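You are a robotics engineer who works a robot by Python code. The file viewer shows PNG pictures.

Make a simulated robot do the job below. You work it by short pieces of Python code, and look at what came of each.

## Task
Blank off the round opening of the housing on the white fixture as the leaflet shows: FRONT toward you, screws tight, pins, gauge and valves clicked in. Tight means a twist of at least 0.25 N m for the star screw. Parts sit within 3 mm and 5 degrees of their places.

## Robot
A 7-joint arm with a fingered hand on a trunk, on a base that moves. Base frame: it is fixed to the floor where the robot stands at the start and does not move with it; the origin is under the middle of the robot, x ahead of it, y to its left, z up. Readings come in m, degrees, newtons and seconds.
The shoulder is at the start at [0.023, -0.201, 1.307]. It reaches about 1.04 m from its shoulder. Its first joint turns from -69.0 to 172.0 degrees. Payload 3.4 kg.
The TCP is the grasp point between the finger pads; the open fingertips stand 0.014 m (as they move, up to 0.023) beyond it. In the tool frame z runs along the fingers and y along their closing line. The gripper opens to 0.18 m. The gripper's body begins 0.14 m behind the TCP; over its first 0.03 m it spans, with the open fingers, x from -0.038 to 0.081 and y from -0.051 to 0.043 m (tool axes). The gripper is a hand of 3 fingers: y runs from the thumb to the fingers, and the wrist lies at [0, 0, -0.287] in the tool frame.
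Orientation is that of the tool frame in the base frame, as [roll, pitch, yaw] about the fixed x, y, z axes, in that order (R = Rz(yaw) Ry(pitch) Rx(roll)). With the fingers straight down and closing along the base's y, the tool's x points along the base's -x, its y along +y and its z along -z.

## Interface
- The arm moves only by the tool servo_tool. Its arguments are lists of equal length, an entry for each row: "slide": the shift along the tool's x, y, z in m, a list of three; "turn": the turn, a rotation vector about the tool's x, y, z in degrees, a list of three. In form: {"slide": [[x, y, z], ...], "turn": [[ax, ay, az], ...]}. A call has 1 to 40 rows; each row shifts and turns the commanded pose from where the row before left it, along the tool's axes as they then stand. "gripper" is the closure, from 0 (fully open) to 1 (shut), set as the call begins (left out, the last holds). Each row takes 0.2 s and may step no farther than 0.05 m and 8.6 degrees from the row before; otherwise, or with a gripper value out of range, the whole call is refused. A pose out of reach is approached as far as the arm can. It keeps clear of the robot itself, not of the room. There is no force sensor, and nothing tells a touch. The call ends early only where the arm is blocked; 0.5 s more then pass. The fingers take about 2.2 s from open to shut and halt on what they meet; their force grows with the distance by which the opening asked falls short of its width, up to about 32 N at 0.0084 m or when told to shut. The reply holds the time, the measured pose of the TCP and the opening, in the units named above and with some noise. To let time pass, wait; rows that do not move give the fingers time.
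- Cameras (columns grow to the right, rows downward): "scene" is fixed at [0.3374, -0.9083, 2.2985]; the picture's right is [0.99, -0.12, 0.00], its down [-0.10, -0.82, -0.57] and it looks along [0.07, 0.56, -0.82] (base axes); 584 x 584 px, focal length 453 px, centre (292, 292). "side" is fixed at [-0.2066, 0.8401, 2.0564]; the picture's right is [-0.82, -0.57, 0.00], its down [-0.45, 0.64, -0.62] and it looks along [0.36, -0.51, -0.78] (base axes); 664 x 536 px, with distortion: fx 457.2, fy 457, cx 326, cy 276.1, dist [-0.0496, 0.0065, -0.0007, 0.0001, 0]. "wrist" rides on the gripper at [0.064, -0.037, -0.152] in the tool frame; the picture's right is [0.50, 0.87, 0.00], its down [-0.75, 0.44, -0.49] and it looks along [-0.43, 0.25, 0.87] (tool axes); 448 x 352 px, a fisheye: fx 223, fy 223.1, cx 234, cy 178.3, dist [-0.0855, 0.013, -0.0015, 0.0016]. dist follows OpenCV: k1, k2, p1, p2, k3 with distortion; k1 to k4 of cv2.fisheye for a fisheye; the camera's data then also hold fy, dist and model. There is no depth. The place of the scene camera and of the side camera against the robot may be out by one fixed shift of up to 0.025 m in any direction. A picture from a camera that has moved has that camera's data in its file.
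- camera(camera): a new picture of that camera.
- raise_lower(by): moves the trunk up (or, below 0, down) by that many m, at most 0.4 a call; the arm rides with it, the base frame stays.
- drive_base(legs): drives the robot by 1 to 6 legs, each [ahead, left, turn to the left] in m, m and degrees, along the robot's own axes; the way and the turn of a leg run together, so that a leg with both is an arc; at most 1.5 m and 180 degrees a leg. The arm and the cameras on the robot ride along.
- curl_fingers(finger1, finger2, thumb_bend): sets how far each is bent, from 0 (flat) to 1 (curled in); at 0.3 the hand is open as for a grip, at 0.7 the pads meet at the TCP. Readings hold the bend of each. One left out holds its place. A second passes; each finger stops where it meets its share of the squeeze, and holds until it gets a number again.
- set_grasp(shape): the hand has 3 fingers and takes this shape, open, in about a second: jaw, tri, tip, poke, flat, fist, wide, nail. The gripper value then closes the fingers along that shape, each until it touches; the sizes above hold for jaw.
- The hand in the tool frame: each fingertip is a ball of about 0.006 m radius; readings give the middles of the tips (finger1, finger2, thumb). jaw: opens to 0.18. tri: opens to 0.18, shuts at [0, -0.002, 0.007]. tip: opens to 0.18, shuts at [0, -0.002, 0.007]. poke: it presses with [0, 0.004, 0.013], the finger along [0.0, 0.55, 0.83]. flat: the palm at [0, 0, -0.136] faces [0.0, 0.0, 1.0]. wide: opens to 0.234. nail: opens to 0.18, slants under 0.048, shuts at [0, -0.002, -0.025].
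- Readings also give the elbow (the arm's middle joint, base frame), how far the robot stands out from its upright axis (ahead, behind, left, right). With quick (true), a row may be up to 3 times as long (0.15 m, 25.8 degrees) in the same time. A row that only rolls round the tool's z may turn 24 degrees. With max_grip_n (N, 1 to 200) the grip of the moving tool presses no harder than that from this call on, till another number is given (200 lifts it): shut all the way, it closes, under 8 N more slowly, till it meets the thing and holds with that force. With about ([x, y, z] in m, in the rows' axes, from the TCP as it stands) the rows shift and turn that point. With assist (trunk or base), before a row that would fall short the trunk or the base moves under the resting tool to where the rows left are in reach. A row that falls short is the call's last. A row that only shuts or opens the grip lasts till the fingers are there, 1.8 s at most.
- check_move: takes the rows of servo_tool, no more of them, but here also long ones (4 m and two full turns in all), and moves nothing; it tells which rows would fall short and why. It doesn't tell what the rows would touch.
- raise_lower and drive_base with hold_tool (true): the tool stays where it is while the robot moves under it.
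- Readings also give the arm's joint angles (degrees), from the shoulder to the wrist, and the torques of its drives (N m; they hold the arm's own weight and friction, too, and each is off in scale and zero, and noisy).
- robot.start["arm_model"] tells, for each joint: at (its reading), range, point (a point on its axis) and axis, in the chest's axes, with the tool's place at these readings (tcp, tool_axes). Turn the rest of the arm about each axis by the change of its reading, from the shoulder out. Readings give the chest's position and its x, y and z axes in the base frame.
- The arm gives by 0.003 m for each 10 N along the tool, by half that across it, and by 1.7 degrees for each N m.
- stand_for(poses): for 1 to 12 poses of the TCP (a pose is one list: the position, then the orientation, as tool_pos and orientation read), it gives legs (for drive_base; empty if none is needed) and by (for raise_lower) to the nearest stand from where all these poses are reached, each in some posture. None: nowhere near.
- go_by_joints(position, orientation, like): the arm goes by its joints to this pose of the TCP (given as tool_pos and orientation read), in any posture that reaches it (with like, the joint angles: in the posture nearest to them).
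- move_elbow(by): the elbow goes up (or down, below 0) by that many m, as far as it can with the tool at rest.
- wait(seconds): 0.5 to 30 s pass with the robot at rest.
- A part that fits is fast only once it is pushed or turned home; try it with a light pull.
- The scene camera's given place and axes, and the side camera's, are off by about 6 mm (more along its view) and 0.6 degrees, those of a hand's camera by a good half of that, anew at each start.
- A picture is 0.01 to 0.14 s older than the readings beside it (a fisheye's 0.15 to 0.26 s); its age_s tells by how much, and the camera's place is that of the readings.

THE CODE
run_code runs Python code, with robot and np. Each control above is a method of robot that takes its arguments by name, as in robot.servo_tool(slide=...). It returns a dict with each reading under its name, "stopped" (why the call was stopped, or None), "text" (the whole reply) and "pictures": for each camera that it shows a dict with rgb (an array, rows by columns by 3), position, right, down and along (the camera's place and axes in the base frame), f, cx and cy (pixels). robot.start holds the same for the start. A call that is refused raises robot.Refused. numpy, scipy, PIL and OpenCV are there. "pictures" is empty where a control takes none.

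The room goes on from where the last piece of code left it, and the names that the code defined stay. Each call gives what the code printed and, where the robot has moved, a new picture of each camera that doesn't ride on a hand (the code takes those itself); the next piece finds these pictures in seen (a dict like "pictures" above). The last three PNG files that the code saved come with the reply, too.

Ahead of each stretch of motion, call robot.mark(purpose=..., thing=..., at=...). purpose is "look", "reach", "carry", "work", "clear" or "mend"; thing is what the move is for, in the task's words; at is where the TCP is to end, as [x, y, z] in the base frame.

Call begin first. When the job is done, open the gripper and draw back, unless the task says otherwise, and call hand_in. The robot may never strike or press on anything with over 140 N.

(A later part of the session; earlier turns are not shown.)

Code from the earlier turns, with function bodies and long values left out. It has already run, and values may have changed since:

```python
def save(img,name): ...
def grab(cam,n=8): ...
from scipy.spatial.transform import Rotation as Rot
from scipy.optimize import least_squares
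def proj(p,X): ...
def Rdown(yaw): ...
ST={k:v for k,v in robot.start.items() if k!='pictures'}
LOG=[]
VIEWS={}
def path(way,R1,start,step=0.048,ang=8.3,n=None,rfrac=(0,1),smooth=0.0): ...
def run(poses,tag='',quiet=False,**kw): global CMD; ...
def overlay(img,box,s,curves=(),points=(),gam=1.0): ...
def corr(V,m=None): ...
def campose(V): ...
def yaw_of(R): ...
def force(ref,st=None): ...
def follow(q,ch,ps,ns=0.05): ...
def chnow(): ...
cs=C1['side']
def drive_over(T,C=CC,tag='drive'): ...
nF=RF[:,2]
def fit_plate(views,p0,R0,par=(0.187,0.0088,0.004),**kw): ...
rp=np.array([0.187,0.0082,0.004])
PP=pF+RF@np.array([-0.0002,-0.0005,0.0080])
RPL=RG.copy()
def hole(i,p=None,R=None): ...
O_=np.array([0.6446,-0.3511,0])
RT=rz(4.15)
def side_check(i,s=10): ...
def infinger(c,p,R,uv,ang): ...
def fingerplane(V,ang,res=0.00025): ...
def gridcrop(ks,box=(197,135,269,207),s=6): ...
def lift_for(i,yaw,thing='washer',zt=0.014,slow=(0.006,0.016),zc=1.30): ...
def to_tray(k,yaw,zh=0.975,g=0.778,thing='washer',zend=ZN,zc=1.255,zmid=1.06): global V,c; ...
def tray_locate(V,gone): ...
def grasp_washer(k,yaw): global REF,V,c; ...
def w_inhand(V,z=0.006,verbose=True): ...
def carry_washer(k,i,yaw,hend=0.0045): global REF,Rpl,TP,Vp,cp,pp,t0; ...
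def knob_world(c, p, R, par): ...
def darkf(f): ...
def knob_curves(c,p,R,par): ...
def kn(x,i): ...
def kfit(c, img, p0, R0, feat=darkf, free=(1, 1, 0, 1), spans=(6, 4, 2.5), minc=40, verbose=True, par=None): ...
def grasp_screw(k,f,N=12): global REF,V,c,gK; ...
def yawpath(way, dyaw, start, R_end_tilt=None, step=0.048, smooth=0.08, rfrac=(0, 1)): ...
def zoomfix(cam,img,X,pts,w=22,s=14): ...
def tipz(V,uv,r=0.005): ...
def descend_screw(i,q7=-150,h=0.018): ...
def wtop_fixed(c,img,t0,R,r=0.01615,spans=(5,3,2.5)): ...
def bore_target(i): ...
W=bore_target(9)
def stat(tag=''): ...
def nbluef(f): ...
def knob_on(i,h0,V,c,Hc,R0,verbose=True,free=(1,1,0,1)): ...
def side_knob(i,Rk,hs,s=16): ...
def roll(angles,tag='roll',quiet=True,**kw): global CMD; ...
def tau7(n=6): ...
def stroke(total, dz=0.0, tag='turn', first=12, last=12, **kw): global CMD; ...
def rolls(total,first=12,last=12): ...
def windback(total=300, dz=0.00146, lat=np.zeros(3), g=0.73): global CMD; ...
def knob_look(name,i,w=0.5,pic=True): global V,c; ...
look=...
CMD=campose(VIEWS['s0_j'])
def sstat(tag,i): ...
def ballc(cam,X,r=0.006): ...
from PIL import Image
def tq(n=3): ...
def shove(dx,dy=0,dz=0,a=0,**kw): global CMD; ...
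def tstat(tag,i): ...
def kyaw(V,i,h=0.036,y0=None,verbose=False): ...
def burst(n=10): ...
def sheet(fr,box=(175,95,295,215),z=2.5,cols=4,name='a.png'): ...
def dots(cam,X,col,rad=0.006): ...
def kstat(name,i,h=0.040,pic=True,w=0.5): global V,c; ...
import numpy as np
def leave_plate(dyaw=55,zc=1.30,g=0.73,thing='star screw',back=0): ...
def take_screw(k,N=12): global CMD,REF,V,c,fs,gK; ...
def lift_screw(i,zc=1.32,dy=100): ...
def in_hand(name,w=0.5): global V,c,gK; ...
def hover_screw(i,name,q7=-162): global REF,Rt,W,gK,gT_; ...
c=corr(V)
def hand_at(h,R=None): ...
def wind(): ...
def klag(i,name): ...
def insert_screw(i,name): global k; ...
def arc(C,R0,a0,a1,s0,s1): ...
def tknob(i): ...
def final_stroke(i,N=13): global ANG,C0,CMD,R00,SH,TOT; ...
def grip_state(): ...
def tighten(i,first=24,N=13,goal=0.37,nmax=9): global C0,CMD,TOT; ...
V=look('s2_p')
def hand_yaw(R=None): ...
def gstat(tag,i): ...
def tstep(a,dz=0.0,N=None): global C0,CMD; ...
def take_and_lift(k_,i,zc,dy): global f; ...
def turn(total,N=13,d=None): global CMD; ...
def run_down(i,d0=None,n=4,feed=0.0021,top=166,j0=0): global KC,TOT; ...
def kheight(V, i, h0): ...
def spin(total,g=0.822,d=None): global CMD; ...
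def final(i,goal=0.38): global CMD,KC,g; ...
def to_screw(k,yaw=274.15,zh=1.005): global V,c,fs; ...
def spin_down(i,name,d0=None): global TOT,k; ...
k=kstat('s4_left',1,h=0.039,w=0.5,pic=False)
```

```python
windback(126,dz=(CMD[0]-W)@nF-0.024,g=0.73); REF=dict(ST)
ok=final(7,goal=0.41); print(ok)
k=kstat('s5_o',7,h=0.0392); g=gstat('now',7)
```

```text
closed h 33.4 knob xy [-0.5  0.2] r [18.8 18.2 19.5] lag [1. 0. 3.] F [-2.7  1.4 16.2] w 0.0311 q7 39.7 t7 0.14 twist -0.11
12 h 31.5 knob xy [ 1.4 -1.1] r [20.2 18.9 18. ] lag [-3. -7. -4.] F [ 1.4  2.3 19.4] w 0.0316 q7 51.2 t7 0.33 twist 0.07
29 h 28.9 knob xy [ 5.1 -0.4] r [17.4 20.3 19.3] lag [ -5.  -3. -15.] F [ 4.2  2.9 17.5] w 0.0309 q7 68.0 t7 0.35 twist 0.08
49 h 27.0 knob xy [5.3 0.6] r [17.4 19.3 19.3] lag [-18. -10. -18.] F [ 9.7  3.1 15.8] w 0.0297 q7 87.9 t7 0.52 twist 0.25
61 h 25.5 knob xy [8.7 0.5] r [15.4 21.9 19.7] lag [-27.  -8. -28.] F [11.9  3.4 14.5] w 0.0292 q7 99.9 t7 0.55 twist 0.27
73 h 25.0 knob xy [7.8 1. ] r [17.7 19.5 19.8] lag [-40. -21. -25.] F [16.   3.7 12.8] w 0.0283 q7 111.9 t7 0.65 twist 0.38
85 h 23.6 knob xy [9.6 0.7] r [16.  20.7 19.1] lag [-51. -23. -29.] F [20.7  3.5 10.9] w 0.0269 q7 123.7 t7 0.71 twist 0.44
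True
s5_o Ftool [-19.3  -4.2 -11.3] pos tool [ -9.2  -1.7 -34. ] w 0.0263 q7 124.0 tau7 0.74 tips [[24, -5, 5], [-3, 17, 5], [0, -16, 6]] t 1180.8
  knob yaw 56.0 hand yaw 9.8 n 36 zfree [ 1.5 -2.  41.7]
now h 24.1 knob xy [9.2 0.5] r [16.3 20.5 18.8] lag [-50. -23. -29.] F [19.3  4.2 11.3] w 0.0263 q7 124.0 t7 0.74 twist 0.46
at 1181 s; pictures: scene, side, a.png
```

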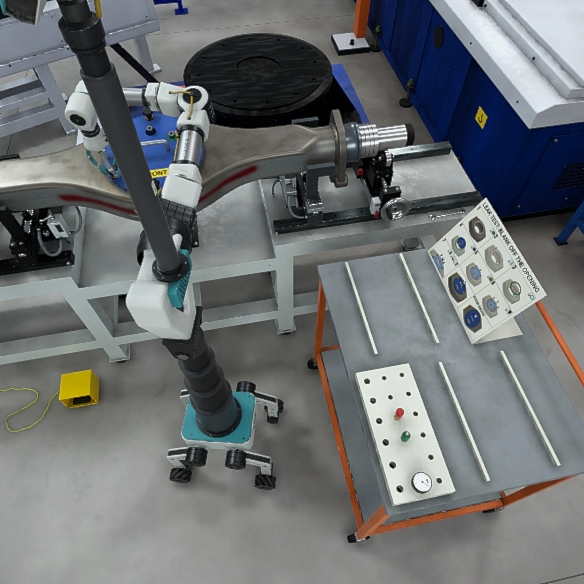

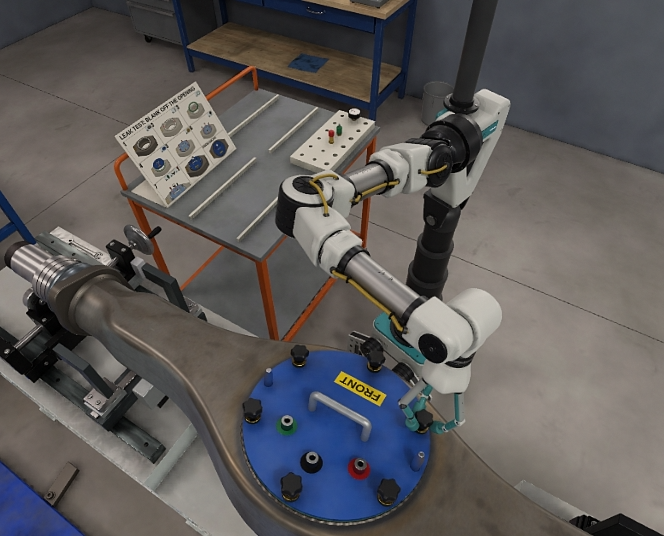

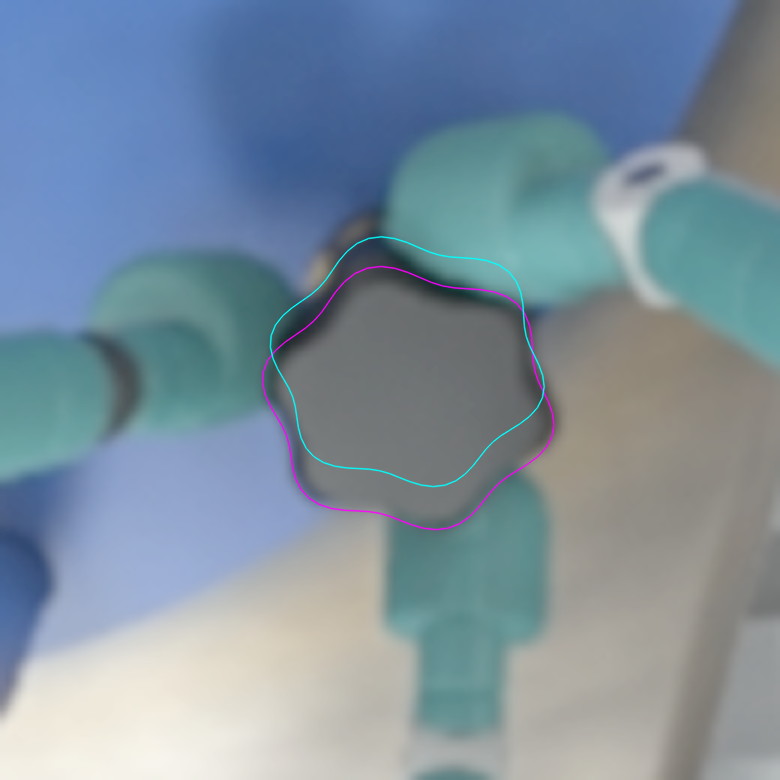

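```python
print([n for n in VIEWS])
def crop_at(n,X,half=32,z=5,cu=[]):
    Vv=VIEWS[n]; cc=corr(Vv); u=proj(cc,np.array([X]))[0].astype(int); u=np.clip(u,half,[448-half,352-half])
    return overlay(Vv['rgb'],(u[0]-half,u[1]-half,u[0]+half,u[1]+half),z,cu,gam=0.8)
Xr=np.array([0.711,-0.478,0.96]); Xg=np.array([0.7151,-0.5437,0.96]); Xm=np.array([0.7268,-0.6763,0.955])
rows=[np.hstack([crop_at(n,Xr) for n in ('s1_a','s1_b','s2_b','s3_a')]),np.hstack([crop_at(n,Xg) for n in ('s2_a','s2_b','s3_b','s4_b')]),np.hstack([crop_at(n,Xm,40,4) for n in ('s3_b','s4_a','s4_b','s5_b')])]
save(np.vstack(rows),'a.png')
Sx=grab('side',16); u=proj(cs,np.array([[0.715,-0.57,0.96]]))[0].astype(int)
save(overlay(Sx['rgb'],(u[0]-30,u[1]-30,u[0]+30,u[1]+30),14,[],gam=0.8),'b.png')
```

```text
['start', 'pin0_a', 'pin0_b', 'pin0_c2', 'pin0_g', 'pin0_up', 'f0_a', 'f0_b', 'tmp', 'f0_c', 'floor_a', 'floor_b', 'floor_c', 'floor_d', 'floor_e', 'lvl_a', 'lvl_b', 'lvl_c', 'lvl_d', 'pin0_r', 'pin0_g2', 'f0_d', 'f0_e', 'pin1_a', 'pin1_g', 'f6_a', 'g1', 'g2', 'g3', 'g4', 'g5', 'g6', 'g7', 'g8', 'g9', 'g10', 'g11', 'g12', 'g13', 'g14', 'g15', 'g16', 'g17', 'g18', 'g19', 'g20', 'g21', 'g22', 'g23', 'g24', 'g25', 'g26', 'g27', 'g28', 'g29', 'g30', 'g31', 'g32', 'g33', 'g34', 'g35', 'g36', 'g37', 'p0', 'p1', 'p2', 'p3', 'p4', 'p5', 'p6', 'p7', 'p8', 'w0_a', 'w0_b', 'w0_c', 'w0_d', 'w0_e', 'w0_f', 'w0_g', 'w0_h', 'w1_a', 'w1_b', 'w1_c', 'w1_d', 'w1_e', 'w1_f', 'w1_g', 'w1_h', 'w1_i', 'w1_j', 'w2_a', 'w2_b', 'w2_c', 'w2_d', 'w2_e', 'w2_f', 'w2_g', 'w2_h', 'w2_i', 'w2_j', 'w3_a', 'w3_c', 'w3_d', 'w3_e', 'w3_f', 'w4_a', 'w4_c', 'w4_d', 'w4_e', 'w5_a', 'w5_c', 'w5_c0', 'w5_d', 'w5_e', 'w5_f', 's0_a', 's0_c', 's0_b', 's0_d', 's0_e', 's0_f', 's0_g', 's0_h', 's0_i', 's0_j', 's0_k', 's0_l', 's0_m', 's0_n', 's0_o',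 's0_p', 's0_q', 's0_r', 's0_s', 's0_t', 's0_now', 's0_u', 's0_v', 's0_w', 's0_x', 's0_y', 's0_z', 's0_z2', 's0_z3', 's0_z4', 's0_left', 's1_a', 's1_b', 's1_c', 's1_d', 's1_e', 's1_f', 's1_g', 's1_h', 's1_i', 's1_j', 's1_k', 's1_l', 's1_m0', 's1_m1', 's1_m2', 's1_n', 's1_left', 's2_a', 's2_b', 's2_c', 's2_d', 's2_e', 's2_g', 's2_j', 's2_k', 's2_l', 's2_m', 's2_n', 's2_o', 's2_p', 's2_q', 's2_r', 'x', 's2_s', 's2_left', 's3_a', 's3_b', 's3_c', 's3_d', 's3_e', 's3_g', 's3_j', 's3_k', 's3_l', 's3_m0', 's3_m1', 's3_n', 's3_o', 's3_left', 's4_a', 's4_b', 's4_c', 's4_d', 's4_e', 's4_g', 's4_n', 's4_o', 's4_left', 's5_a', 's5_b', 's5_c', 's5_d', 's5_e', 's5_g', 's5_n', 's5_o']
at 1186 s; pictures: a.png, b.png
```

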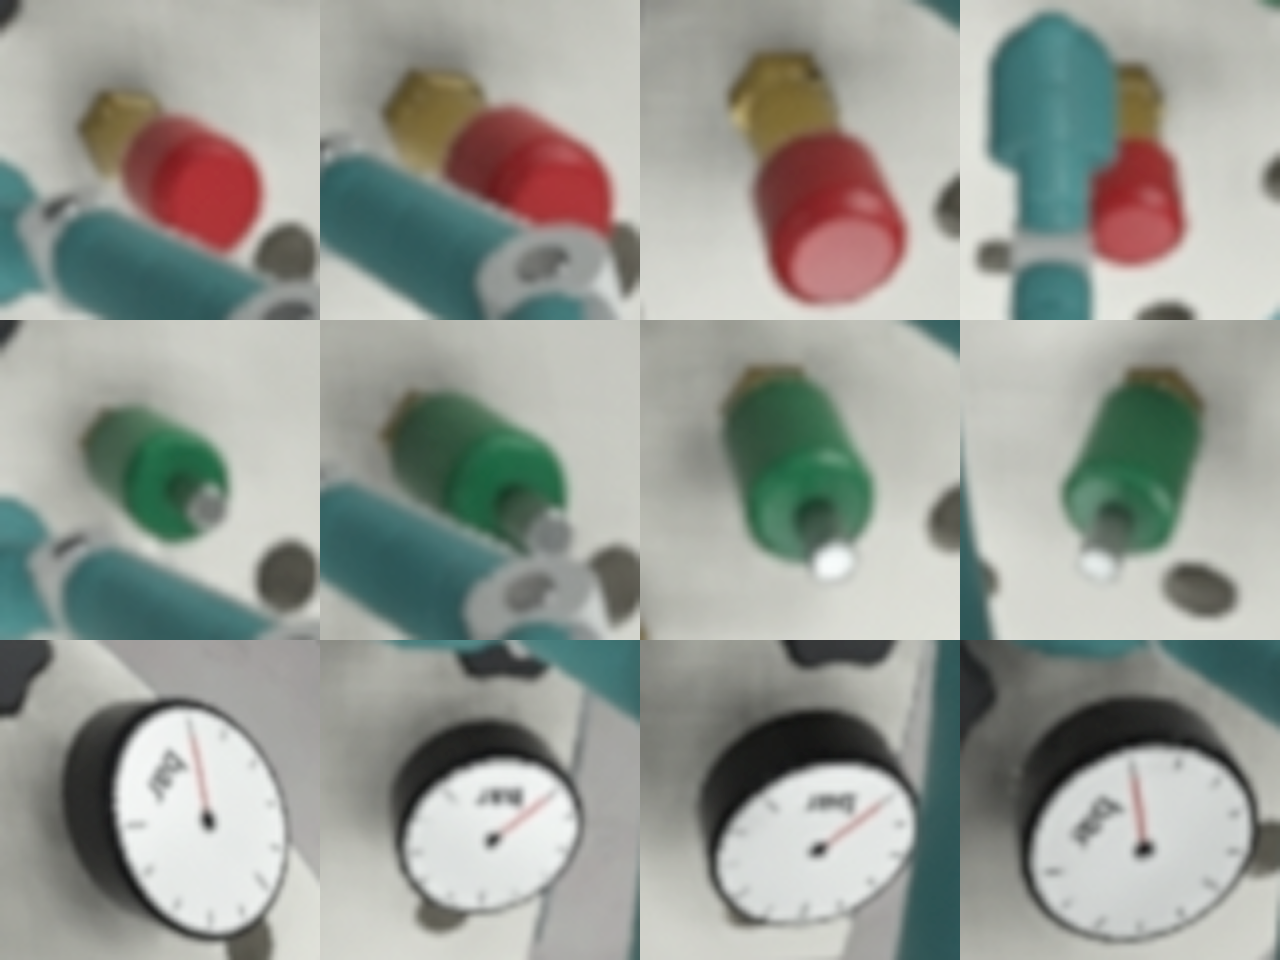

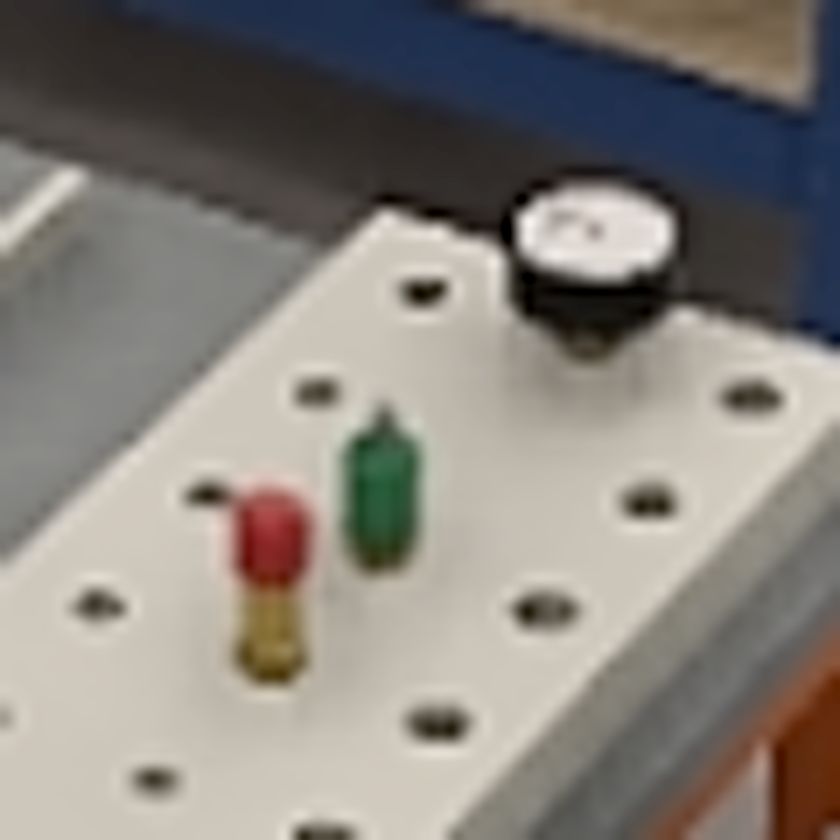

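```python
import cv2
TA=np.linspace(0,2*np.pi,48,endpoint=False)
def cyl_hull(c,p,R,z0,z1,r0,r1=None):
    r1=r0 if r1 is None else r1
    ring=lambda z,r:p+np.c_[r*np.cos(TA),r*np.sin(TA),z+0*TA]@R.T
    uv=proj(c,np.vstack([ring(z0,r0),ring(z1,r1)])); h=cv2.convexHull(uv.astype(np.float32),returnPoints=False)[:,0]
    return uv[h]
def sdist(poly,P):
    a=poly; b=np.roll(poly,-1,0); e=b-a; L=np.linalg.norm(e,axis=1)+1e-9; n=np.c_[e[:,1],-e[:,0]]/L[:,None]
    if ((poly.mean(0)-a)*n).sum(1).mean()>0: n=-n
    return ((P[:,None,:]-a[None])*n[None]).sum(2).max(1)
def redf(im): return (im[...,0]-im[...,1])/(im[...,0]+im[...,1]+20)
def greenf(im): return (im[...,1]-np.maximum(im[...,0],im[...,2]*1.0))/(im[...,1]+im[...,0]+20)
def contour_pts(F,lev,box):
    x0,y0,x1,y1=box; S=F[y0:y1,x0:x1]; z=6; Sz=cv2.resize(S.astype(np.float32),None,fx=z,fy=z,interpolation=cv2.INTER_LINEAR)
    cs_,_=cv2.findContours((Sz>lev).astype(np.uint8),cv2.RETR_EXTERNAL,cv2.CHAIN_APPROX_NONE)
    if not cs_: return np.zeros((0,2))
    k_=max(cs_,key=cv2.contourArea)[::5,0,:].astype(float); return (k_+0.5)/z-0.5+[x0,y0]
def box_at(c,X,h):
    u=proj(c,np.array([X]))[0].astype(int); return (max(u[0]-h,0),max(u[1]-h,0),min(u[0]+h,448),min(u[1]+h,352))
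def isteal(im,P,poly):
    d=P-poly.mean(0); d/=np.linalg.norm(d,axis=1)[:,None]; Q=(P+2.5*d).round().astype(int); q=im[np.clip(Q[:,1],0,351),np.clip(Q[:,0],0,447)]
    return (q[:,1]>q[:,0]*1.25+6)&(q[:,2]>q[:,0]*1.25+6)
def fit_cyl(names,feat,lev,x0,h=30):
    data=[]
    for n in names:
        Vv=VIEWS[n]; cc=corr(Vv); P=contour_pts(feat(Vv['f32']),lev,box_at(cc,[x0[0],x0[1],(x0[2]+x0[3])/2],h))
        poly=cyl_hull(cc,np.array([x0[0],x0[1],0]),np.eye(3),*x0[2:]); P=P[~isteal(Vv['f32'],P,poly)]; data.append((cc,P))
    nv=len(data)
    def res(x):
        return np.concatenate([sdist(cyl_hull(cc,np.array([x[0]+x[5+2*j],x[1]+x[6+2*j],0]),np.eye(3),*x[2:5]),P)/0.4/3 for j,(cc,P) in enumerate(data)]+[x[5:]/0.0008])
    s=least_squares(res,np.r_[x0,np.zeros(2*nv)],loss='soft_l1',x_scale=0.001); print(s.x[:5].round(4),(s.x[5:]*1000).round(1),'med px',np.median(np.abs(s.fun[:-2*nv]))*1.2)
    return s.x
xr=fit_cyl(['s1_a','s2_a','s2_b','s2_c','s1_d','s3_d','s4_a'],redf,0.22,[0.711,-0.478,0.962,0.986,0.011])
xg=fit_cyl(['s2_a','s3_a','s3_b','s4_a','s4_b'],greenf,0.08,[0.7151,-0.5437,0.938,0.970,0.010])
def mdl(n,parts,X):
    cc=corr(VIEWS[n]); out=[]
    for z0,z1,r in parts:
        h=cyl_hull(cc,np.array([X[0],X[1],0]),np.eye(3),z0,z1,r); out.append((np.vstack([h,h[:1]]),(255,255,0)))
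        out.append((proj(cc,np.c_[X[0]+r*np.cos(TA),X[1]+r*np.sin(TA),z1+0*TA]),(0,255,255)))
    return out
pr_=[(0.932,0.938,0.0105),(0.938,xr[2],0.0085),tuple(xr[2:5])]; pg_=[(0.932,0.938,0.0105),tuple(xg[2:5]),(xg[3],0.983,0.0035)]; pm_=[(0.947,0.967,0.025)]
rows=[np.hstack([crop_at(n,Xr,cu=mdl(n,pr_,xr)) for n in ('s1_a','s1_b','s2_b','s2_a')]),np.hstack([crop_at(n,Xg,cu=mdl(n,pg_,xg)) for n in ('s2_a','s2_b','s3_b','s4_b')]),np.hstack([crop_at(n,Xm,40,4,cu=mdl(n,pm_,Xm)) for n in ('s3_b','s4_a','s4_b','s5_b')])]
save(np.vstack(rows),'a.png')
```

```text
[ 0.7107 -0.4787  0.9657  0.9829  0.0107] [ 0.2  0.2  0.2  0.2 -0.6  0.4  1.  -0.1 -0.8 -0.5  0.1 -0.2  0.   0. ] med px 0.43080783852868865
[ 0.7163 -0.5448  0.9421  0.9661  0.0111] [-0.1  0.1 -0.3 -0.6 -0.4  0.4  0.4  0.2  0.5 -0.1] med px 0.40801086818274507
at 1186 s; pictures: a.png
```

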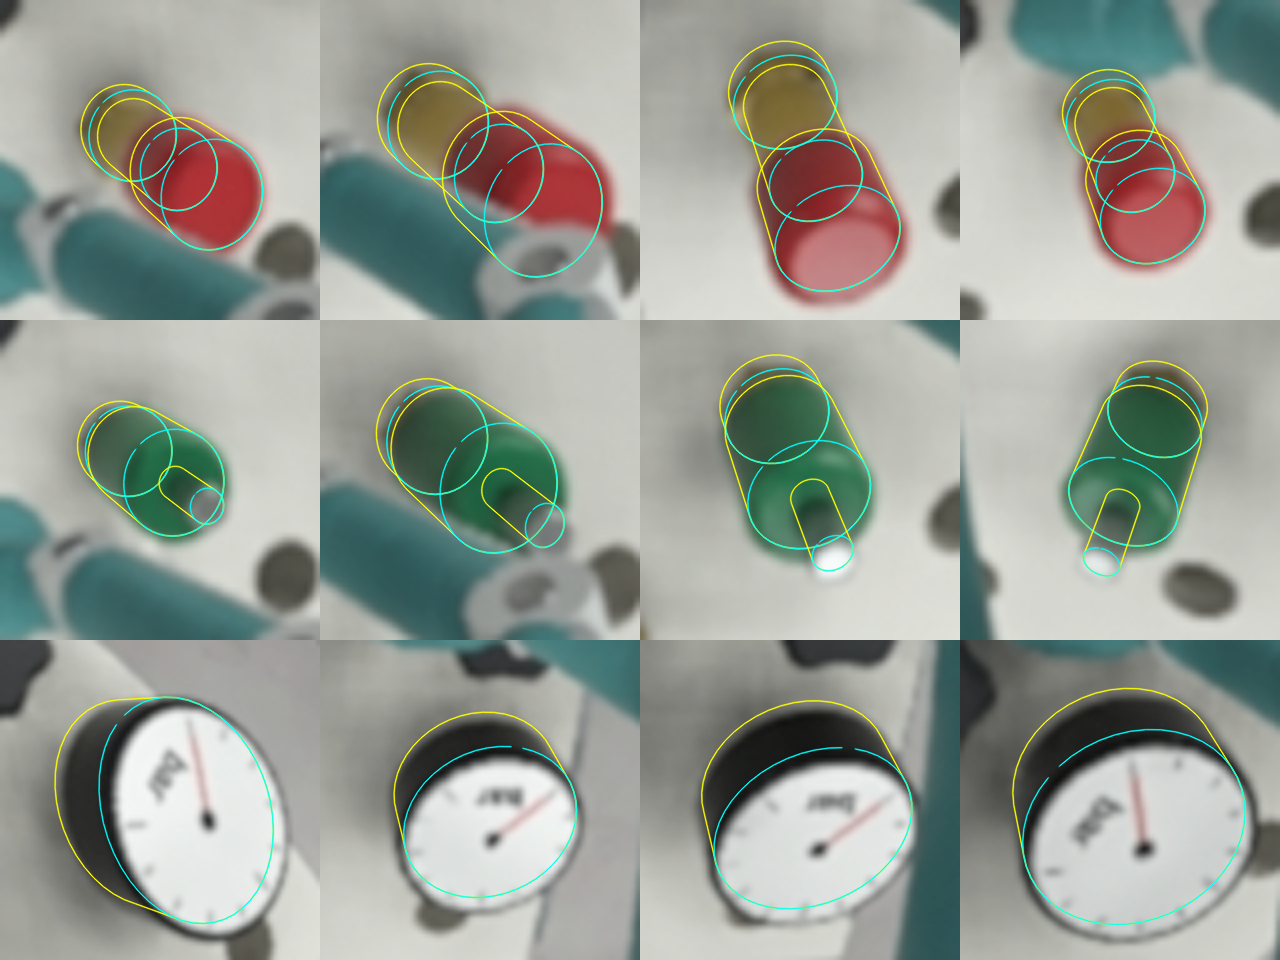

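```python
def blob(n,X,kind,h=4):
    Vv=VIEWS[n]; cc=corr(Vv); u=proj(cc,np.array([X]))[0]; L=Vv['f32'].mean(2)
    x0,y0=int(round(u[0])),int(round(u[1])); S=L[y0-h:y0+h+1,x0-h:x0+h+1]; j=np.unravel_index((S*kind).argmax(),S.shape); x0+=j[1]-h; y0+=j[0]-h
    S=L[y0-3:y0+4,x0-3:x0+4]*kind; w=np.clip(S-(S.max()+np.median(S))/2,0,None); yy,xx=np.mgrid[-3:4,-3:4]
    return cc,np.array([x0+(w*xx).sum()/w.sum(),y0+(w*yy).sum()/w.sum()])
def trian(obs,X0):
    s=least_squares(lambda X:np.concatenate([proj(c_,X[None])[0]-u for c_,u in obs]),X0,loss='soft_l1',x_scale=0.001); print(s.x.round(4),s.fun.round(1)); return s.x
Gm=trian([blob(n,[0.7258,-0.676,0.972],-1) for n in ('s3_b','s3_c','s4_a','s4_b','s4_c','s5_a','s5_b','s5_c','s4_d','s5_d','s2_d')],np.array([0.7258,-0.676,0.972]))
Gt=trian([blob(n,[0.716,-0.5445,0.985],1,2) for n in ('s3_a','s3_b','s3_c','s4_a','s4_b','s3_d')],np.array([0.716,-0.5445,0.985]))
print([ (O_+RT@np.array([0.057,-0.066*j,0])).round(4) for j in (2,3,5)])
pr_=[(0.932,0.939,0.0098),(0.939,0.966,0.0085),(0.965,0.9865,0.011)]; pg_=[(0.932,0.939,0.0098),(0.941,0.969,0.011),(0.969,Gt[2],0.004)]; pm_=[(0.951,Gm[2],0.025)]
XR=np.array([0.7105,-0.4788]); 
rows=[np.hstack([crop_at(n,Xr,cu=mdl(n,pr_,XR)) for n in ('s1_a','s1_b','s2_b','s2_a')]),np.hstack([crop_at(n,Xg,cu=mdl(n,pg_,Gt)) for n in ('s2_a','s2_b','s3_b','s4_b')]),np.hstack([crop_at(n,Xm,40,4,cu=mdl(n,pm_,Gm)) for n in ('s3_b','s4_a','s4_b','s5_b')])]
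save(np.vstack(rows),'a.png')
for n in ['leafletV','LEAF','leaf']: print(n,n in globals())
Nx=grab('scene',16); 
q=np.float32([[488,198],[548,291],[472,344],[428,249]]); Hm=cv2.getPerspectiveTransform(q,np.float32([[0,0],[1100,0],[1100,780],[0,780]]))
Image.fromarray(cv2.warpPerspective(Nx['rgb'],Hm,(1100,780),flags=cv2.INTER_CUBIC)).save('b.png')
```

```text
[ 0.7253 -0.6756  0.9711] [-0.2 -0.3 -0.1 -0.2 -0.3 -0.3 -0.8  0.1  0.7 -0.  -0.2 -1.7 -0.   0.2  0.9  1.   0.3 -0.2 -0.  -0.8 -5.1  4.7]
[ 0.7093 -0.5408  0.9762] [-0.4  0.8  0.7 -0.2  0.6 -0.1 -0.4  0.3 -0.1 -0.8  1.2 -4.1]
[array([ 0.711 , -0.4786,  0.    ]), array([ 0.7158, -0.5445,  0.    ]), array([ 0.7253, -0.6761,  0.    ])]
leafletV False
LEAF False
leaf True
at 1190 s; pictures: a.png, b.png
```

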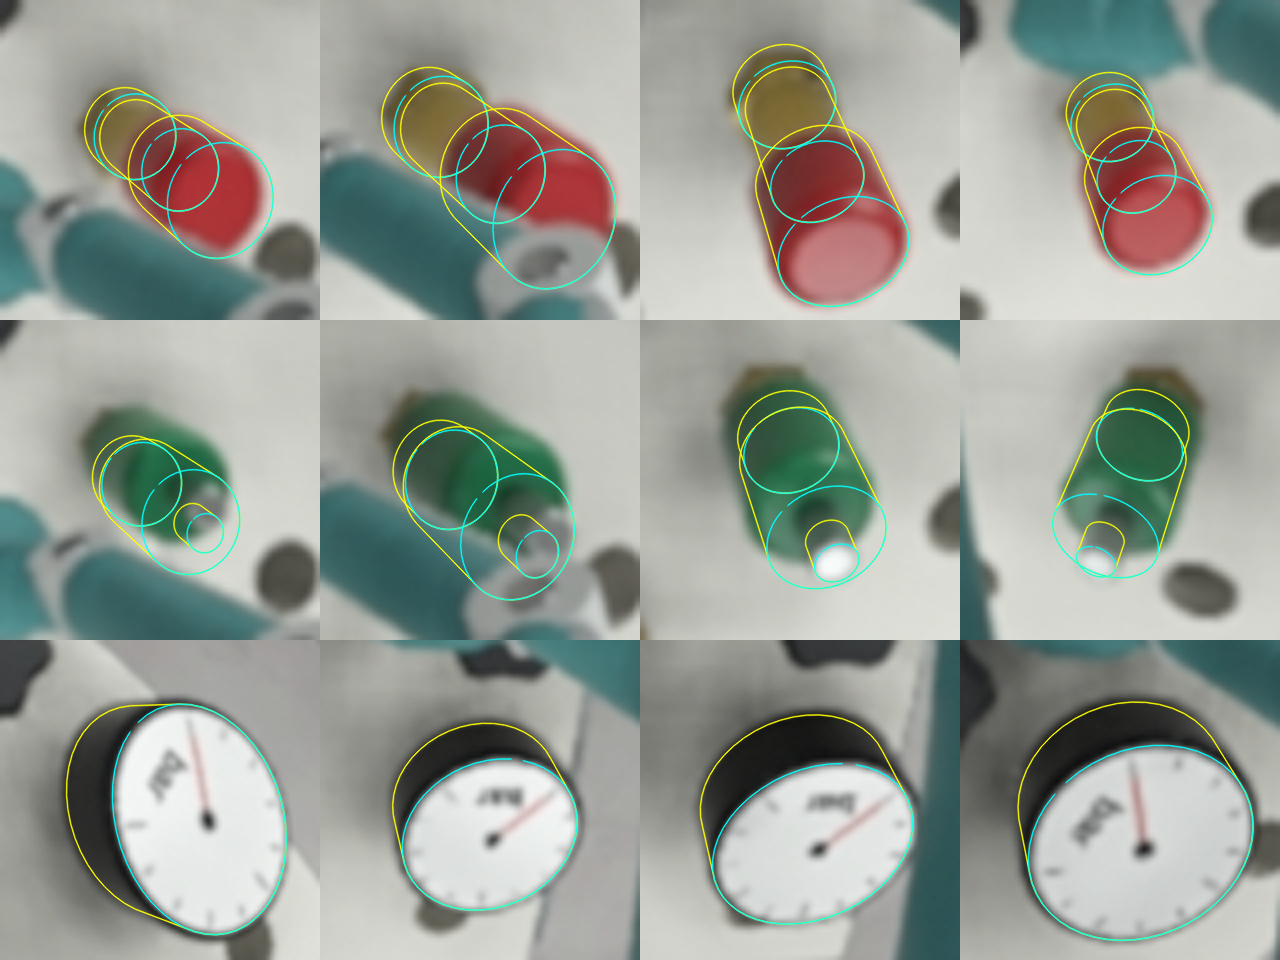

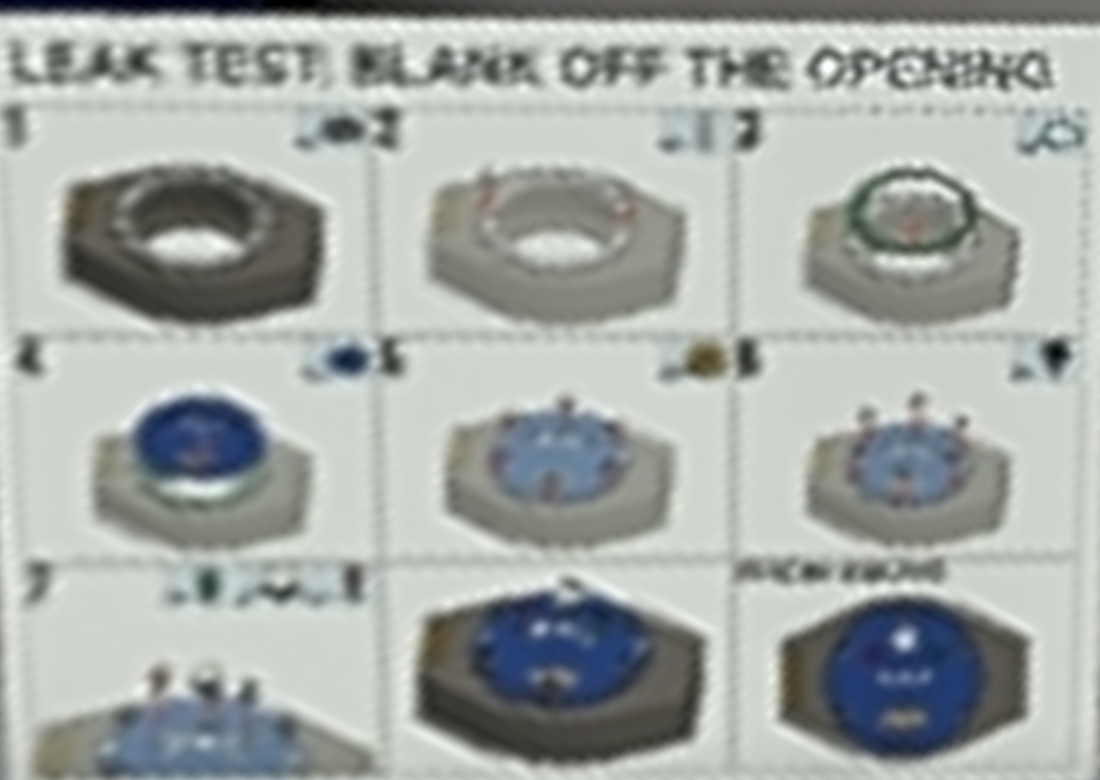

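```python
i0=[j for j,(t_,s) in enumerate(LOG) if s['time_s']>=VIEWS['pin1_a']['st']['time_s']][0]
i1=[j for j,(t_,s) in enumerate(LOG) if s['time_s']>=VIEWS['g1']['st']['time_s']][0]
ref=None
for t_,s in LOG[i0:i1]:
    if t_=='wait': ref=s if ref is None or s['time_s']<=VIEWS['f6_a']['st']['time_s'] else ref
    tp=np.array(s['fingertips']); print('%-10s t%6.1f'%(t_[:10],s['time_s']),s['shape'],np.round(s['tool_pos'],4),'w',s['grip_width'],'r',(np.hypot(tp[:,0],tp[:,1])*1e3).round(1),'z',(tp[:,2]*1e3).round(1),'Fn',None if ref is None else round(float(force(ref,s)[:3]@nF),1))
```

```text
wait       t 141.9 jaw [ 0.7048 -0.4141  1.0181] w 0.0413 r [26.2 27.3 26.7] z [7.4 7.1 7.7] Fn 0.0
down       t 143.2 jaw [ 0.7076 -0.4109  0.9601] w 0.0413 r [26.2 27.3 26.7] z [7.4 7.1 7.7] Fn 1.9
close      t 145.2 jaw [ 0.7077 -0.4108  0.9599] w 0.0145 r [15.9 11.9 12. ] z [6.8 6.1 7.6] Fn 1.6
lift       t 148.1 jaw [ 0.6915 -0.4512  1.2973] w 0.016 r [15.3 11.9 11.4] z [7.  6.1 5.9] Fn -2.9
drive      t 154.1 jaw [-0.2059  0.5453  1.2986] w 0.0148 r [15.3 11.4 11.4] z [7.3 7.7 5.9] Fn -1.8
over f6    t 155.5 jaw [-0.1947  0.5437  1.2168] w 0.0148 r [15.3 11.4 11.4] z [7.  7.7 5.9] Fn 0.3
wait       t 156.0 jaw [-0.1948  0.5435  1.2168] w 0.0148 r [15.3 11.4 11.4] z [7.  7.7 5.9] Fn 0.0
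enter      t 157.3 jaw [-0.196   0.5456  1.2044] w 0.0147 r [15.3 11.4 11.4] z [7.  7.7 5.9] Fn 1.5
press      t 159.0 jaw [-0.1952  0.5484  1.1896] w 0.0172 r [15.6  9.9 11.4] z [5.9 5.9 5.9] Fn 16.1
pull       t 159.8 jaw [-0.1951  0.5477  1.1888] w 0.017 r [15.6  9.9 11.4] z [5.9 5.9 5.9] Fn -3.7
release    t 163.0 jaw [-0.2047  0.5407  1.2897] w 0.0704 r [41.1 41.8 41.6] z [7.  6.1 6.8] Fn -1.0
at 1190 s; pictures: none, as the robot has not moved
```

```python
import io,contextlib
PORT={'R':np.array([0.061,0.080,0.019]),'K':np.array([0.100,0.0,0.019]),'G':np.array([0.063,-0.080,0.019])}
pf={}
for n in ['s0_left','s1_e','s1_left','s2_e','s2_p','s2_left','s3_e','s3_left','s4_e','s4_left','s5_e','w5_f','w3_f']:
    Vv=VIEWS[n]; cc=corr(Vv)
    try:
        with contextlib.redirect_stdout(io.StringIO()): a,b,_=fit_plate([(cc,Vv['f32'])],PP,RPL,par=rp,spans=(8,5,3),prior=(0.004,0.1))
        pf[n]=(cc,a,b); print(n,((a-PP)*1e3).round(1),Rot.from_matrix(RPL.T@b).as_rotvec(degrees=True).round(2))
    except Exception as e: print(n,'ERR',e)
tiles={k_:[] for k_ in PORT}
for k_,X in PORT.items():
    for n,(cc,a,b) in pf.items():
        u=proj(cc,(a+b@X)[None])[0]
        if 22<u[0]<426 and 22<u[1]<300 and np.hypot(u[0]-234,u[1]-178)<205:
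            ui=u.astype(int); ring=lambda z,r:proj(cc,a+np.c_[X[0]+r*np.cos(TA),X[1]+r*np.sin(TA),z+0*TA]@b.T)
            tiles[k_].append((n,overlay(VIEWS[n]['rgb'],(ui[0]-22,ui[1]-22,ui[0]+22,ui[1]+22),3,[(ring(X[2],0.012),(255,255,0)),(ring(0,0.019),(255,0,255))],gam=0.7)))
m=max(len(t) for t in tiles.values())
save(np.vstack([np.hstack([t[1] for t in tiles[k_]]+[np.zeros_like(tiles[k_][0][1])]*(m-len(tiles[k_]))) for k_ in PORT]),'a.png')
for k_ in PORT: print(k_,[t[0] for t in tiles[k_]])
```

```text
s0_left [ 0.1 -0.1  0.7] [ 0.    0.11 -0.  ]
s1_e [ 0.2 -0.6  1.3] [ 0.01 -0.04  0.  ]
s1_left [-0.9 -1.   1.3] [-0.02  0.02  0.  ]
s2_e [0.9 1.4 2. ] [-0.01  0.18 -0.  ]
s2_p [-2.1  0.9  1.3] [ 0.03  0.24 -0.  ]
s2_left [-0.8 -0.8  1.3] [ 0.06  0.11 -0.  ]
s3_e [-1.5  1.7  1.2] [ 0.03 -0.03 -0.  ]
s3_left [-0.5  0.2  2.9] [-0.09 -0.01  0.  ]
s4_e [0.3 1.3 0.1] [ 0.    0.01 -0.  ]
s4_left [-1.8 -0.6 -0.5] [ 0.17 -0.15 -0.02]
s5_e [0.3 1.8 2.7] [ 0.1   0.19 -0.01]
w5_f [ 1.2 -1.6  1.2] [ 0.01 -0.04  0.  ]
w3_f [-0.4 -0.4  3.1] [ 0.02  0.13 -0.  ]
R ['s0_left', 's1_left', 's2_e', 's2_p', 's2_left', 's3_e', 's3_left', 's4_e', 's4_left', 's5_e', 'w5_f']
K ['s0_left', 's1_e', 's1_left', 's2_e', 's2_p', 's2_left', 's3_e', 's3_left', 's4_e', 's4_left', 's5_e', 'w3_f']
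G ['s0_left', 's1_e', 's1_left', 's2_e', 's2_p', 's2_left', 's3_e', 's3_left', 's4_e', 's4_left', 's5_e', 'w3_f']
at 1190 s; pictures: a.png
```

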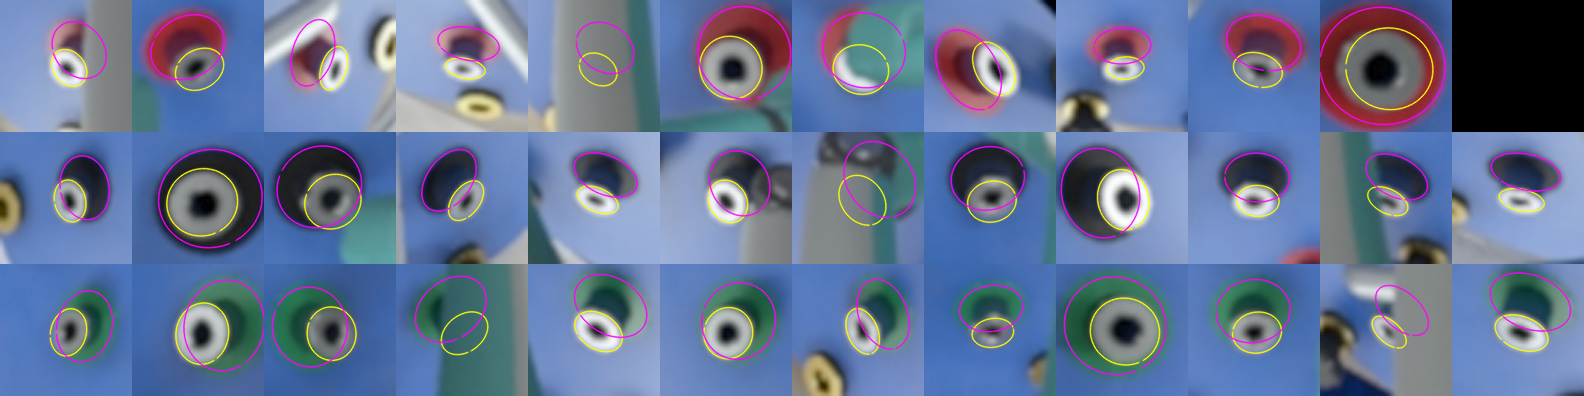

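```python
def darkblob(img,u,h=2,rad=4):
    L=img.mean(2); x0,y0=int(round(u[0])),int(round(u[1])); S=cv2.GaussianBlur(L,(0,0),0.8)[y0-h:y0+h+1,x0-h:x0+h+1]; j=np.unravel_index(S.argmin(),S.shape); x0+=j[1]-h; y0+=j[0]-h
    yy,xx=np.mgrid[-rad:rad+1,-rad:rad+1]; S=L[y0-rad:y0+rad+1,x0-rad:x0+rad+1]; m=np.hypot(xx,yy)<=rad+0.3
    w=np.clip((S.min()+np.percentile(S[m],85))/2-S,0,None)*m
    return np.array([x0+(w*xx).sum()/w.sum(),y0+(w*yy).sum()/w.sum()])
use={'R':['s1_left','s2_e','s2_p','s3_e','s4_e','s4_left','s5_e','w5_f'],'K':['s0_left','s1_e','s1_left','s2_p','s2_left','s3_left','s4_e','s4_left','w3_f'],'G':['s0_left','s1_e','s1_left','s2_p','s2_left','s3_e','s3_left','s4_e','s4_left','w3_f']}
for k_ in PORT:
    ob=[]
    for n in use[k_]:
        cc,a,b=pf[n]; X=a+b@PORT[k_]; d=np.linalg.norm(X-cc['position']); rad=int(np.clip(round(0.0085*223/d*abs((X-cc['position'])@nF)/d),2,9))
        ob.append((cc,a,b,darkblob(VIEWS[n]['f32'],proj(cc,X[None])[0],2,rad)))
    s=least_squares(lambda X:np.concatenate([proj(cc,(a+b@X)[None])[0]-u for cc,a,b,u in ob]),PORT[k_],loss='soft_l1',x_scale=0.001,f_scale=0.5)
    print(k_,s.x.round(4),'r',np.hypot(*s.x[:2]).round(4),'ang',np.degrees(np.arctan2(s.x[1],s.x[0])).round(1),s.fun.round(1)); PORT[k_]=s.x
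for k_ in PORT: print(k_,(PP+RPL@PORT[k_]).round(4),[ (i,round(float(np.linalg.norm(((hole(i)-PP)@RPL-PORT[k_])[:2])),3)) for i in (1,3,5)])
```

```text
R [0.0629 0.0806 0.0182] r 0.1023 ang 52.0 [-0.   0.5 -0.4  0.   0.1 -0.2  0.3  0.8 -0.4  0.6  0.3 -0.4 -0.1  0.5  0.8  0.2]
K [0.1012 0.0004 0.0187] r 0.1012 ang 0.2 [-0.2  0.1  0.2 -0.1 -0.2  0.9  0.3  0.  -0.1 -0.2  0.5  0.9 -0.4  0.7  0.6 -0.2  0.6 -0.3]
G [ 0.0631 -0.0801  0.0185] r 0.102 ang -51.8 [-0.7  0.2  0.1 -0.3 -0.1  0.2  0.3  0.1 -0.  -0.2  0.2  0.1  0.2  0.6 -0.1  0.6  0.8 -0.2  0.3 -0.1]
R [-0.1105  0.6187  1.2008] [(1, 0.227), (3, 0.133), (5, 0.068)]
K [-0.0331  0.6618  1.2095] [(1, 0.147), (3, 0.067), (5, 0.146)]
G [0.0499 0.6307 1.2009] [(1, 0.069), (3, 0.132), (5, 0.227)]
at 1190 s; pictures: none, as the robot has not moved
```

```python
PORT={'R':np.array([0.0628,0.0804,0.0185]),'K':np.array([0.1017,0.0002,0.0185]),'G':np.array([0.0628,-0.0804,0.0185])}
FIT={'G':dict(T=np.array([0.7158,-0.5445,0.964]),name='green valve',body=(0.941,0.968,0.011),feat=greenf,lev=0.08),
     'K':dict(T=np.array([0.7253,-0.6759,0.9685]),name='gauge',body=(0.951,0.971,0.0255)),
     'R':dict(T=np.array([0.7109,-0.4787,0.981]),name='red valve',body=(0.965,0.9855,0.011),feat=redf,lev=0.22)}
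def to_fit(k_,yaw,g,zh):
    global V,c
    T=FIT[k_]['T']; robot.mark(purpose='reach',thing=FIT[k_]['name'],at=list(map(float,T)))
    drive_over(T)
    dy=(yaw-yaw_of(CMD[1])+180)%360-180
    ps=yawpath([[T[0],T[1],1.10],[T[0],T[1],zh]],dy,CMD,None,smooth=0.05,rfrac=(0,0.9))
    q=follow(np.array(ST['joint angles']),chnow(),ps); print('dy',round(dy,1),'q',q[0].round(0),'margin',round(q[1],1))
    run(ps,'down',quiet=True,gripper=g,max_grip_n=200)
    V=look(k_+'_a'); c=corr(V); print('hand',CMD[0].round(4),ST['joint angles'],'elbow',ST['elbow'])
leave_plate(dyaw=8,zc=1.31,back=8); print(ST['tool_pos'],ST['joint angles'],ST['grip_width'])
k=kstat('s5_left',7,h=0.039,w=0.5,pic=False)
to_fit('G',184.15,0.77,1.008)
pg_=[(0.932,0.939,0.0098),(0.941,0.968,0.011),(0.968,0.984,0.004)]
save(overlay(V['rgb'],(150,50,320,220),5,mdl('G_a',pg_,FIT['G']['T']),gam=0.8),'a.png')
```

```text
[-0.1578, 0.4662, 1.3092] [8.0, 109.6, -0.4, 76.0, -73.1, 101.6, 103.5] 0.0491
s5_left Ftool [-0.5  0.4  1.5] pos tool [  11.8    2.5 -158.8] w 0.0491 q7 103.6 tau7 0.19 tips [[27, 15, 8], [-25, 15, 7], [0, -31, 6]] t 1194.3
  knob yaw 51.4 hand yaw 17.9 n 34 zfree [ 1.6 -1.8 42.6]
[drive] t=1200.9 stop=None pos=[0.7104, -0.5569, 1.3104] ori=[-180.0, 0.1, 177.5] w=0.0491 base=[0.1055, -0.1534, 24.8]
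    q=[8.2, 109.6, -0.5, 76.2, -73.1, 101.7, 103.6] tau=[7.63, 19.16, 6.79, -1.4, 0.36, 0.15, 0.21] chestz=1.3858
    tips=[[0.0268, 0.0152, 0.0076], [-0.0251, 0.0151, 0.007], [-0.0002, -0.0312, 0.0062]] bend=[0.59, 0.59, 0.59]
dy 6.7 q [  3.  93. -21.  81. -85.  73. 100.] margin 17.0
hand [ 0.7149 -0.5456  1.0043] [15.5, 93.1, -32.6, 83.4, -85.3, 73.2, 102.0] elbow [0.3923, -0.664, 1.3975]
at 1204 s; pictures: scene, side, a.png
```

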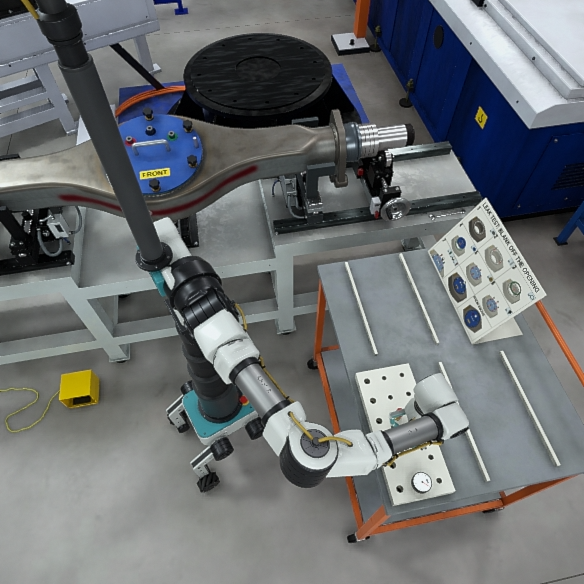

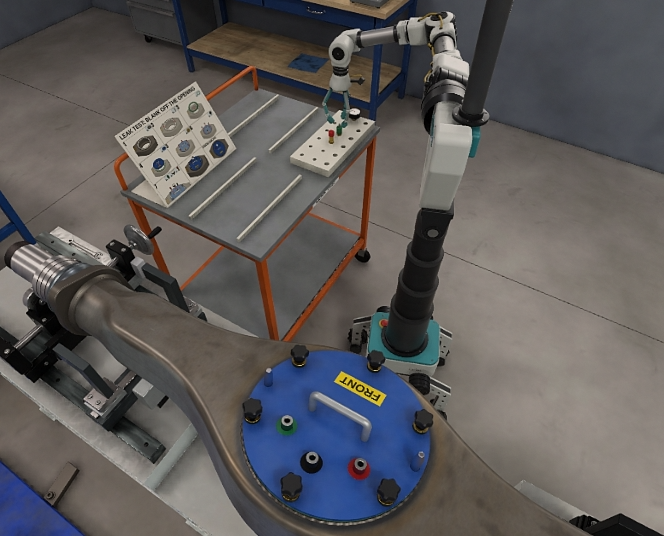

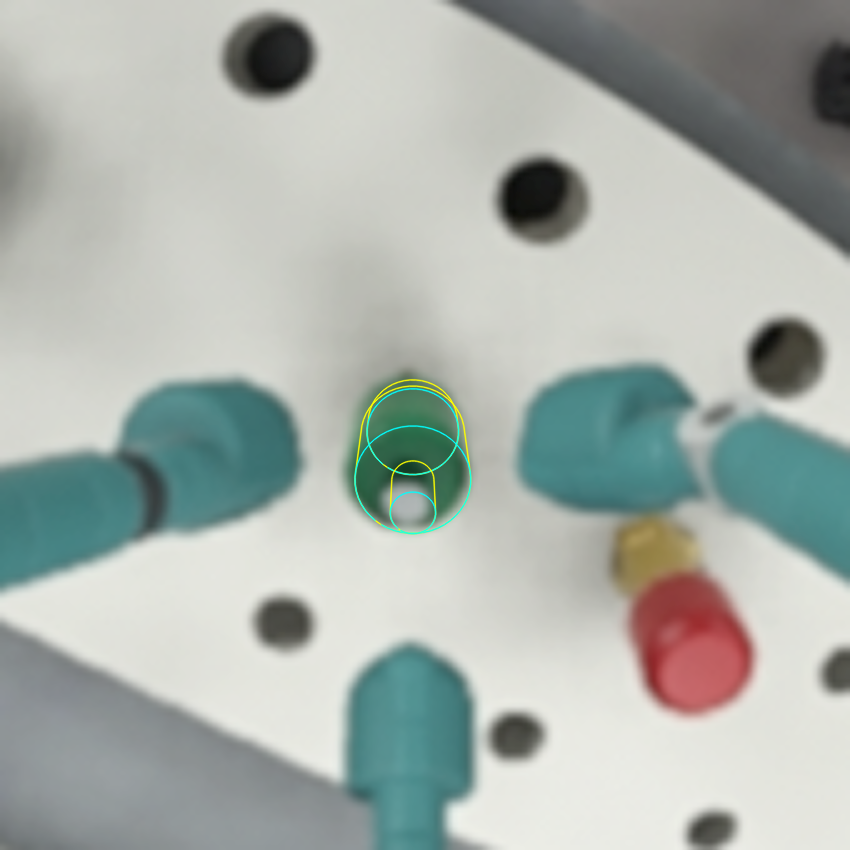

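```python
def body_fit(k_,V,X0,R0=np.eye(3),dr=0.0003,h=30,zs=None,verbose=True):
    # X0: point on the axis at the model's z=0; R0: z along the part's axis
    Fd=FIT[k_]; cc=corr(V); z0,z1,r=Fd['body'] if zs is None else zs; img=V['f32']
    P=contour_pts(Fd['feat'](img),Fd['lev'],box_at(cc,X0+R0[:,2]*(z0+z1)/2,h)); poly=cyl_hull(cc,X0,R0,z0,z1,r+dr)
    P=P[~isteal(img,P,poly)]; P=P[np.abs(sdist(poly,P))<4.5]
    s=least_squares(lambda x:sdist(cyl_hull(cc,X0+R0@np.r_[x,0],R0,z0,z1,r+dr),P)/0.4,np.zeros(2),loss='soft_l1',x_scale=0.001)
    if verbose: print('body d',(s.x*1e3).round(2),'n',len(P),'med px',round(float(np.median(np.abs(s.fun))*0.4),2))
    return X0+R0@np.r_[s.x,0]
def greenf2(im): return (im[...,1]-np.maximum(im[...,0],im[...,2]))/(im[...,1]+im[...,0]+20)
FIT['G']['feat']=greenf2; FIT['G']['lev']=0.075
def take_fit(k_,g,N,parts,box=(170,80,300,210)):
    global REF,V,c,XF
    Fd=FIT[k_]; XF=body_fit(k_,V,np.r_[Fd['T'][:2],0]); R=Rdown(yaw_of(CMD[1])); tgt=np.r_[XF[:2],Fd['T'][2]]
    run(path([tgt+[0,0,0.022],tgt],R,CMD,step=0.022),'round',quiet=True); REF=dict(ST)
    V=look(k_+'_b'); c=corr(V); XF=body_fit(k_,V,XF); p,R=CMD; d=np.r_[XF[:2],Fd['T'][2]]-p; print('offset',(d*1e3).round(1)); d[2]=np.clip(d[2],-0.002,0.002)*0.5
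    if np.linalg.norm(d[:2])>0.0035: print('CHECK'); return
    run([(p+d,R)]*5,'close',quiet=True,gripper=g,max_grip_n=N); tp=np.array(ST['fingertips']); print(ST['grip_width'],np.hypot(*tp[:,:2].T).round(4),force(REF))
    V=look(k_+'_c'); c=corr(V); print(ST['grip_width'],ST['fingertips'],force(REF),CMD[0].round(4))
    save(overlay(V['rgb'],box,6,mdl(k_+'_c',parts,XF),gam=0.8),'a.png')
take_fit('G',0.925,10,pg_)
```

```text
body d [-0.67 -1.93] n 93 med px 0.24
body d [0.18 1.84] n 116 med px 0.37
offset [ 0.5  1.1 -1.6]
0.0242 [0.0155 0.0153 0.015 ] [ 0.16 -0.21 -1.16 -0.01 -0.    0.  ]
0.0237 [[0.0147, 0.008, 0.0068], [-0.0131, 0.008, 0.0058], [0.0001, -0.015, 0.0055]] [ 0.19 -0.   -1.41 -0.03 -0.02 -0.05] [ 0.7171 -0.5434  0.9641]
at 1207 s; pictures: scene, side, a.png
```

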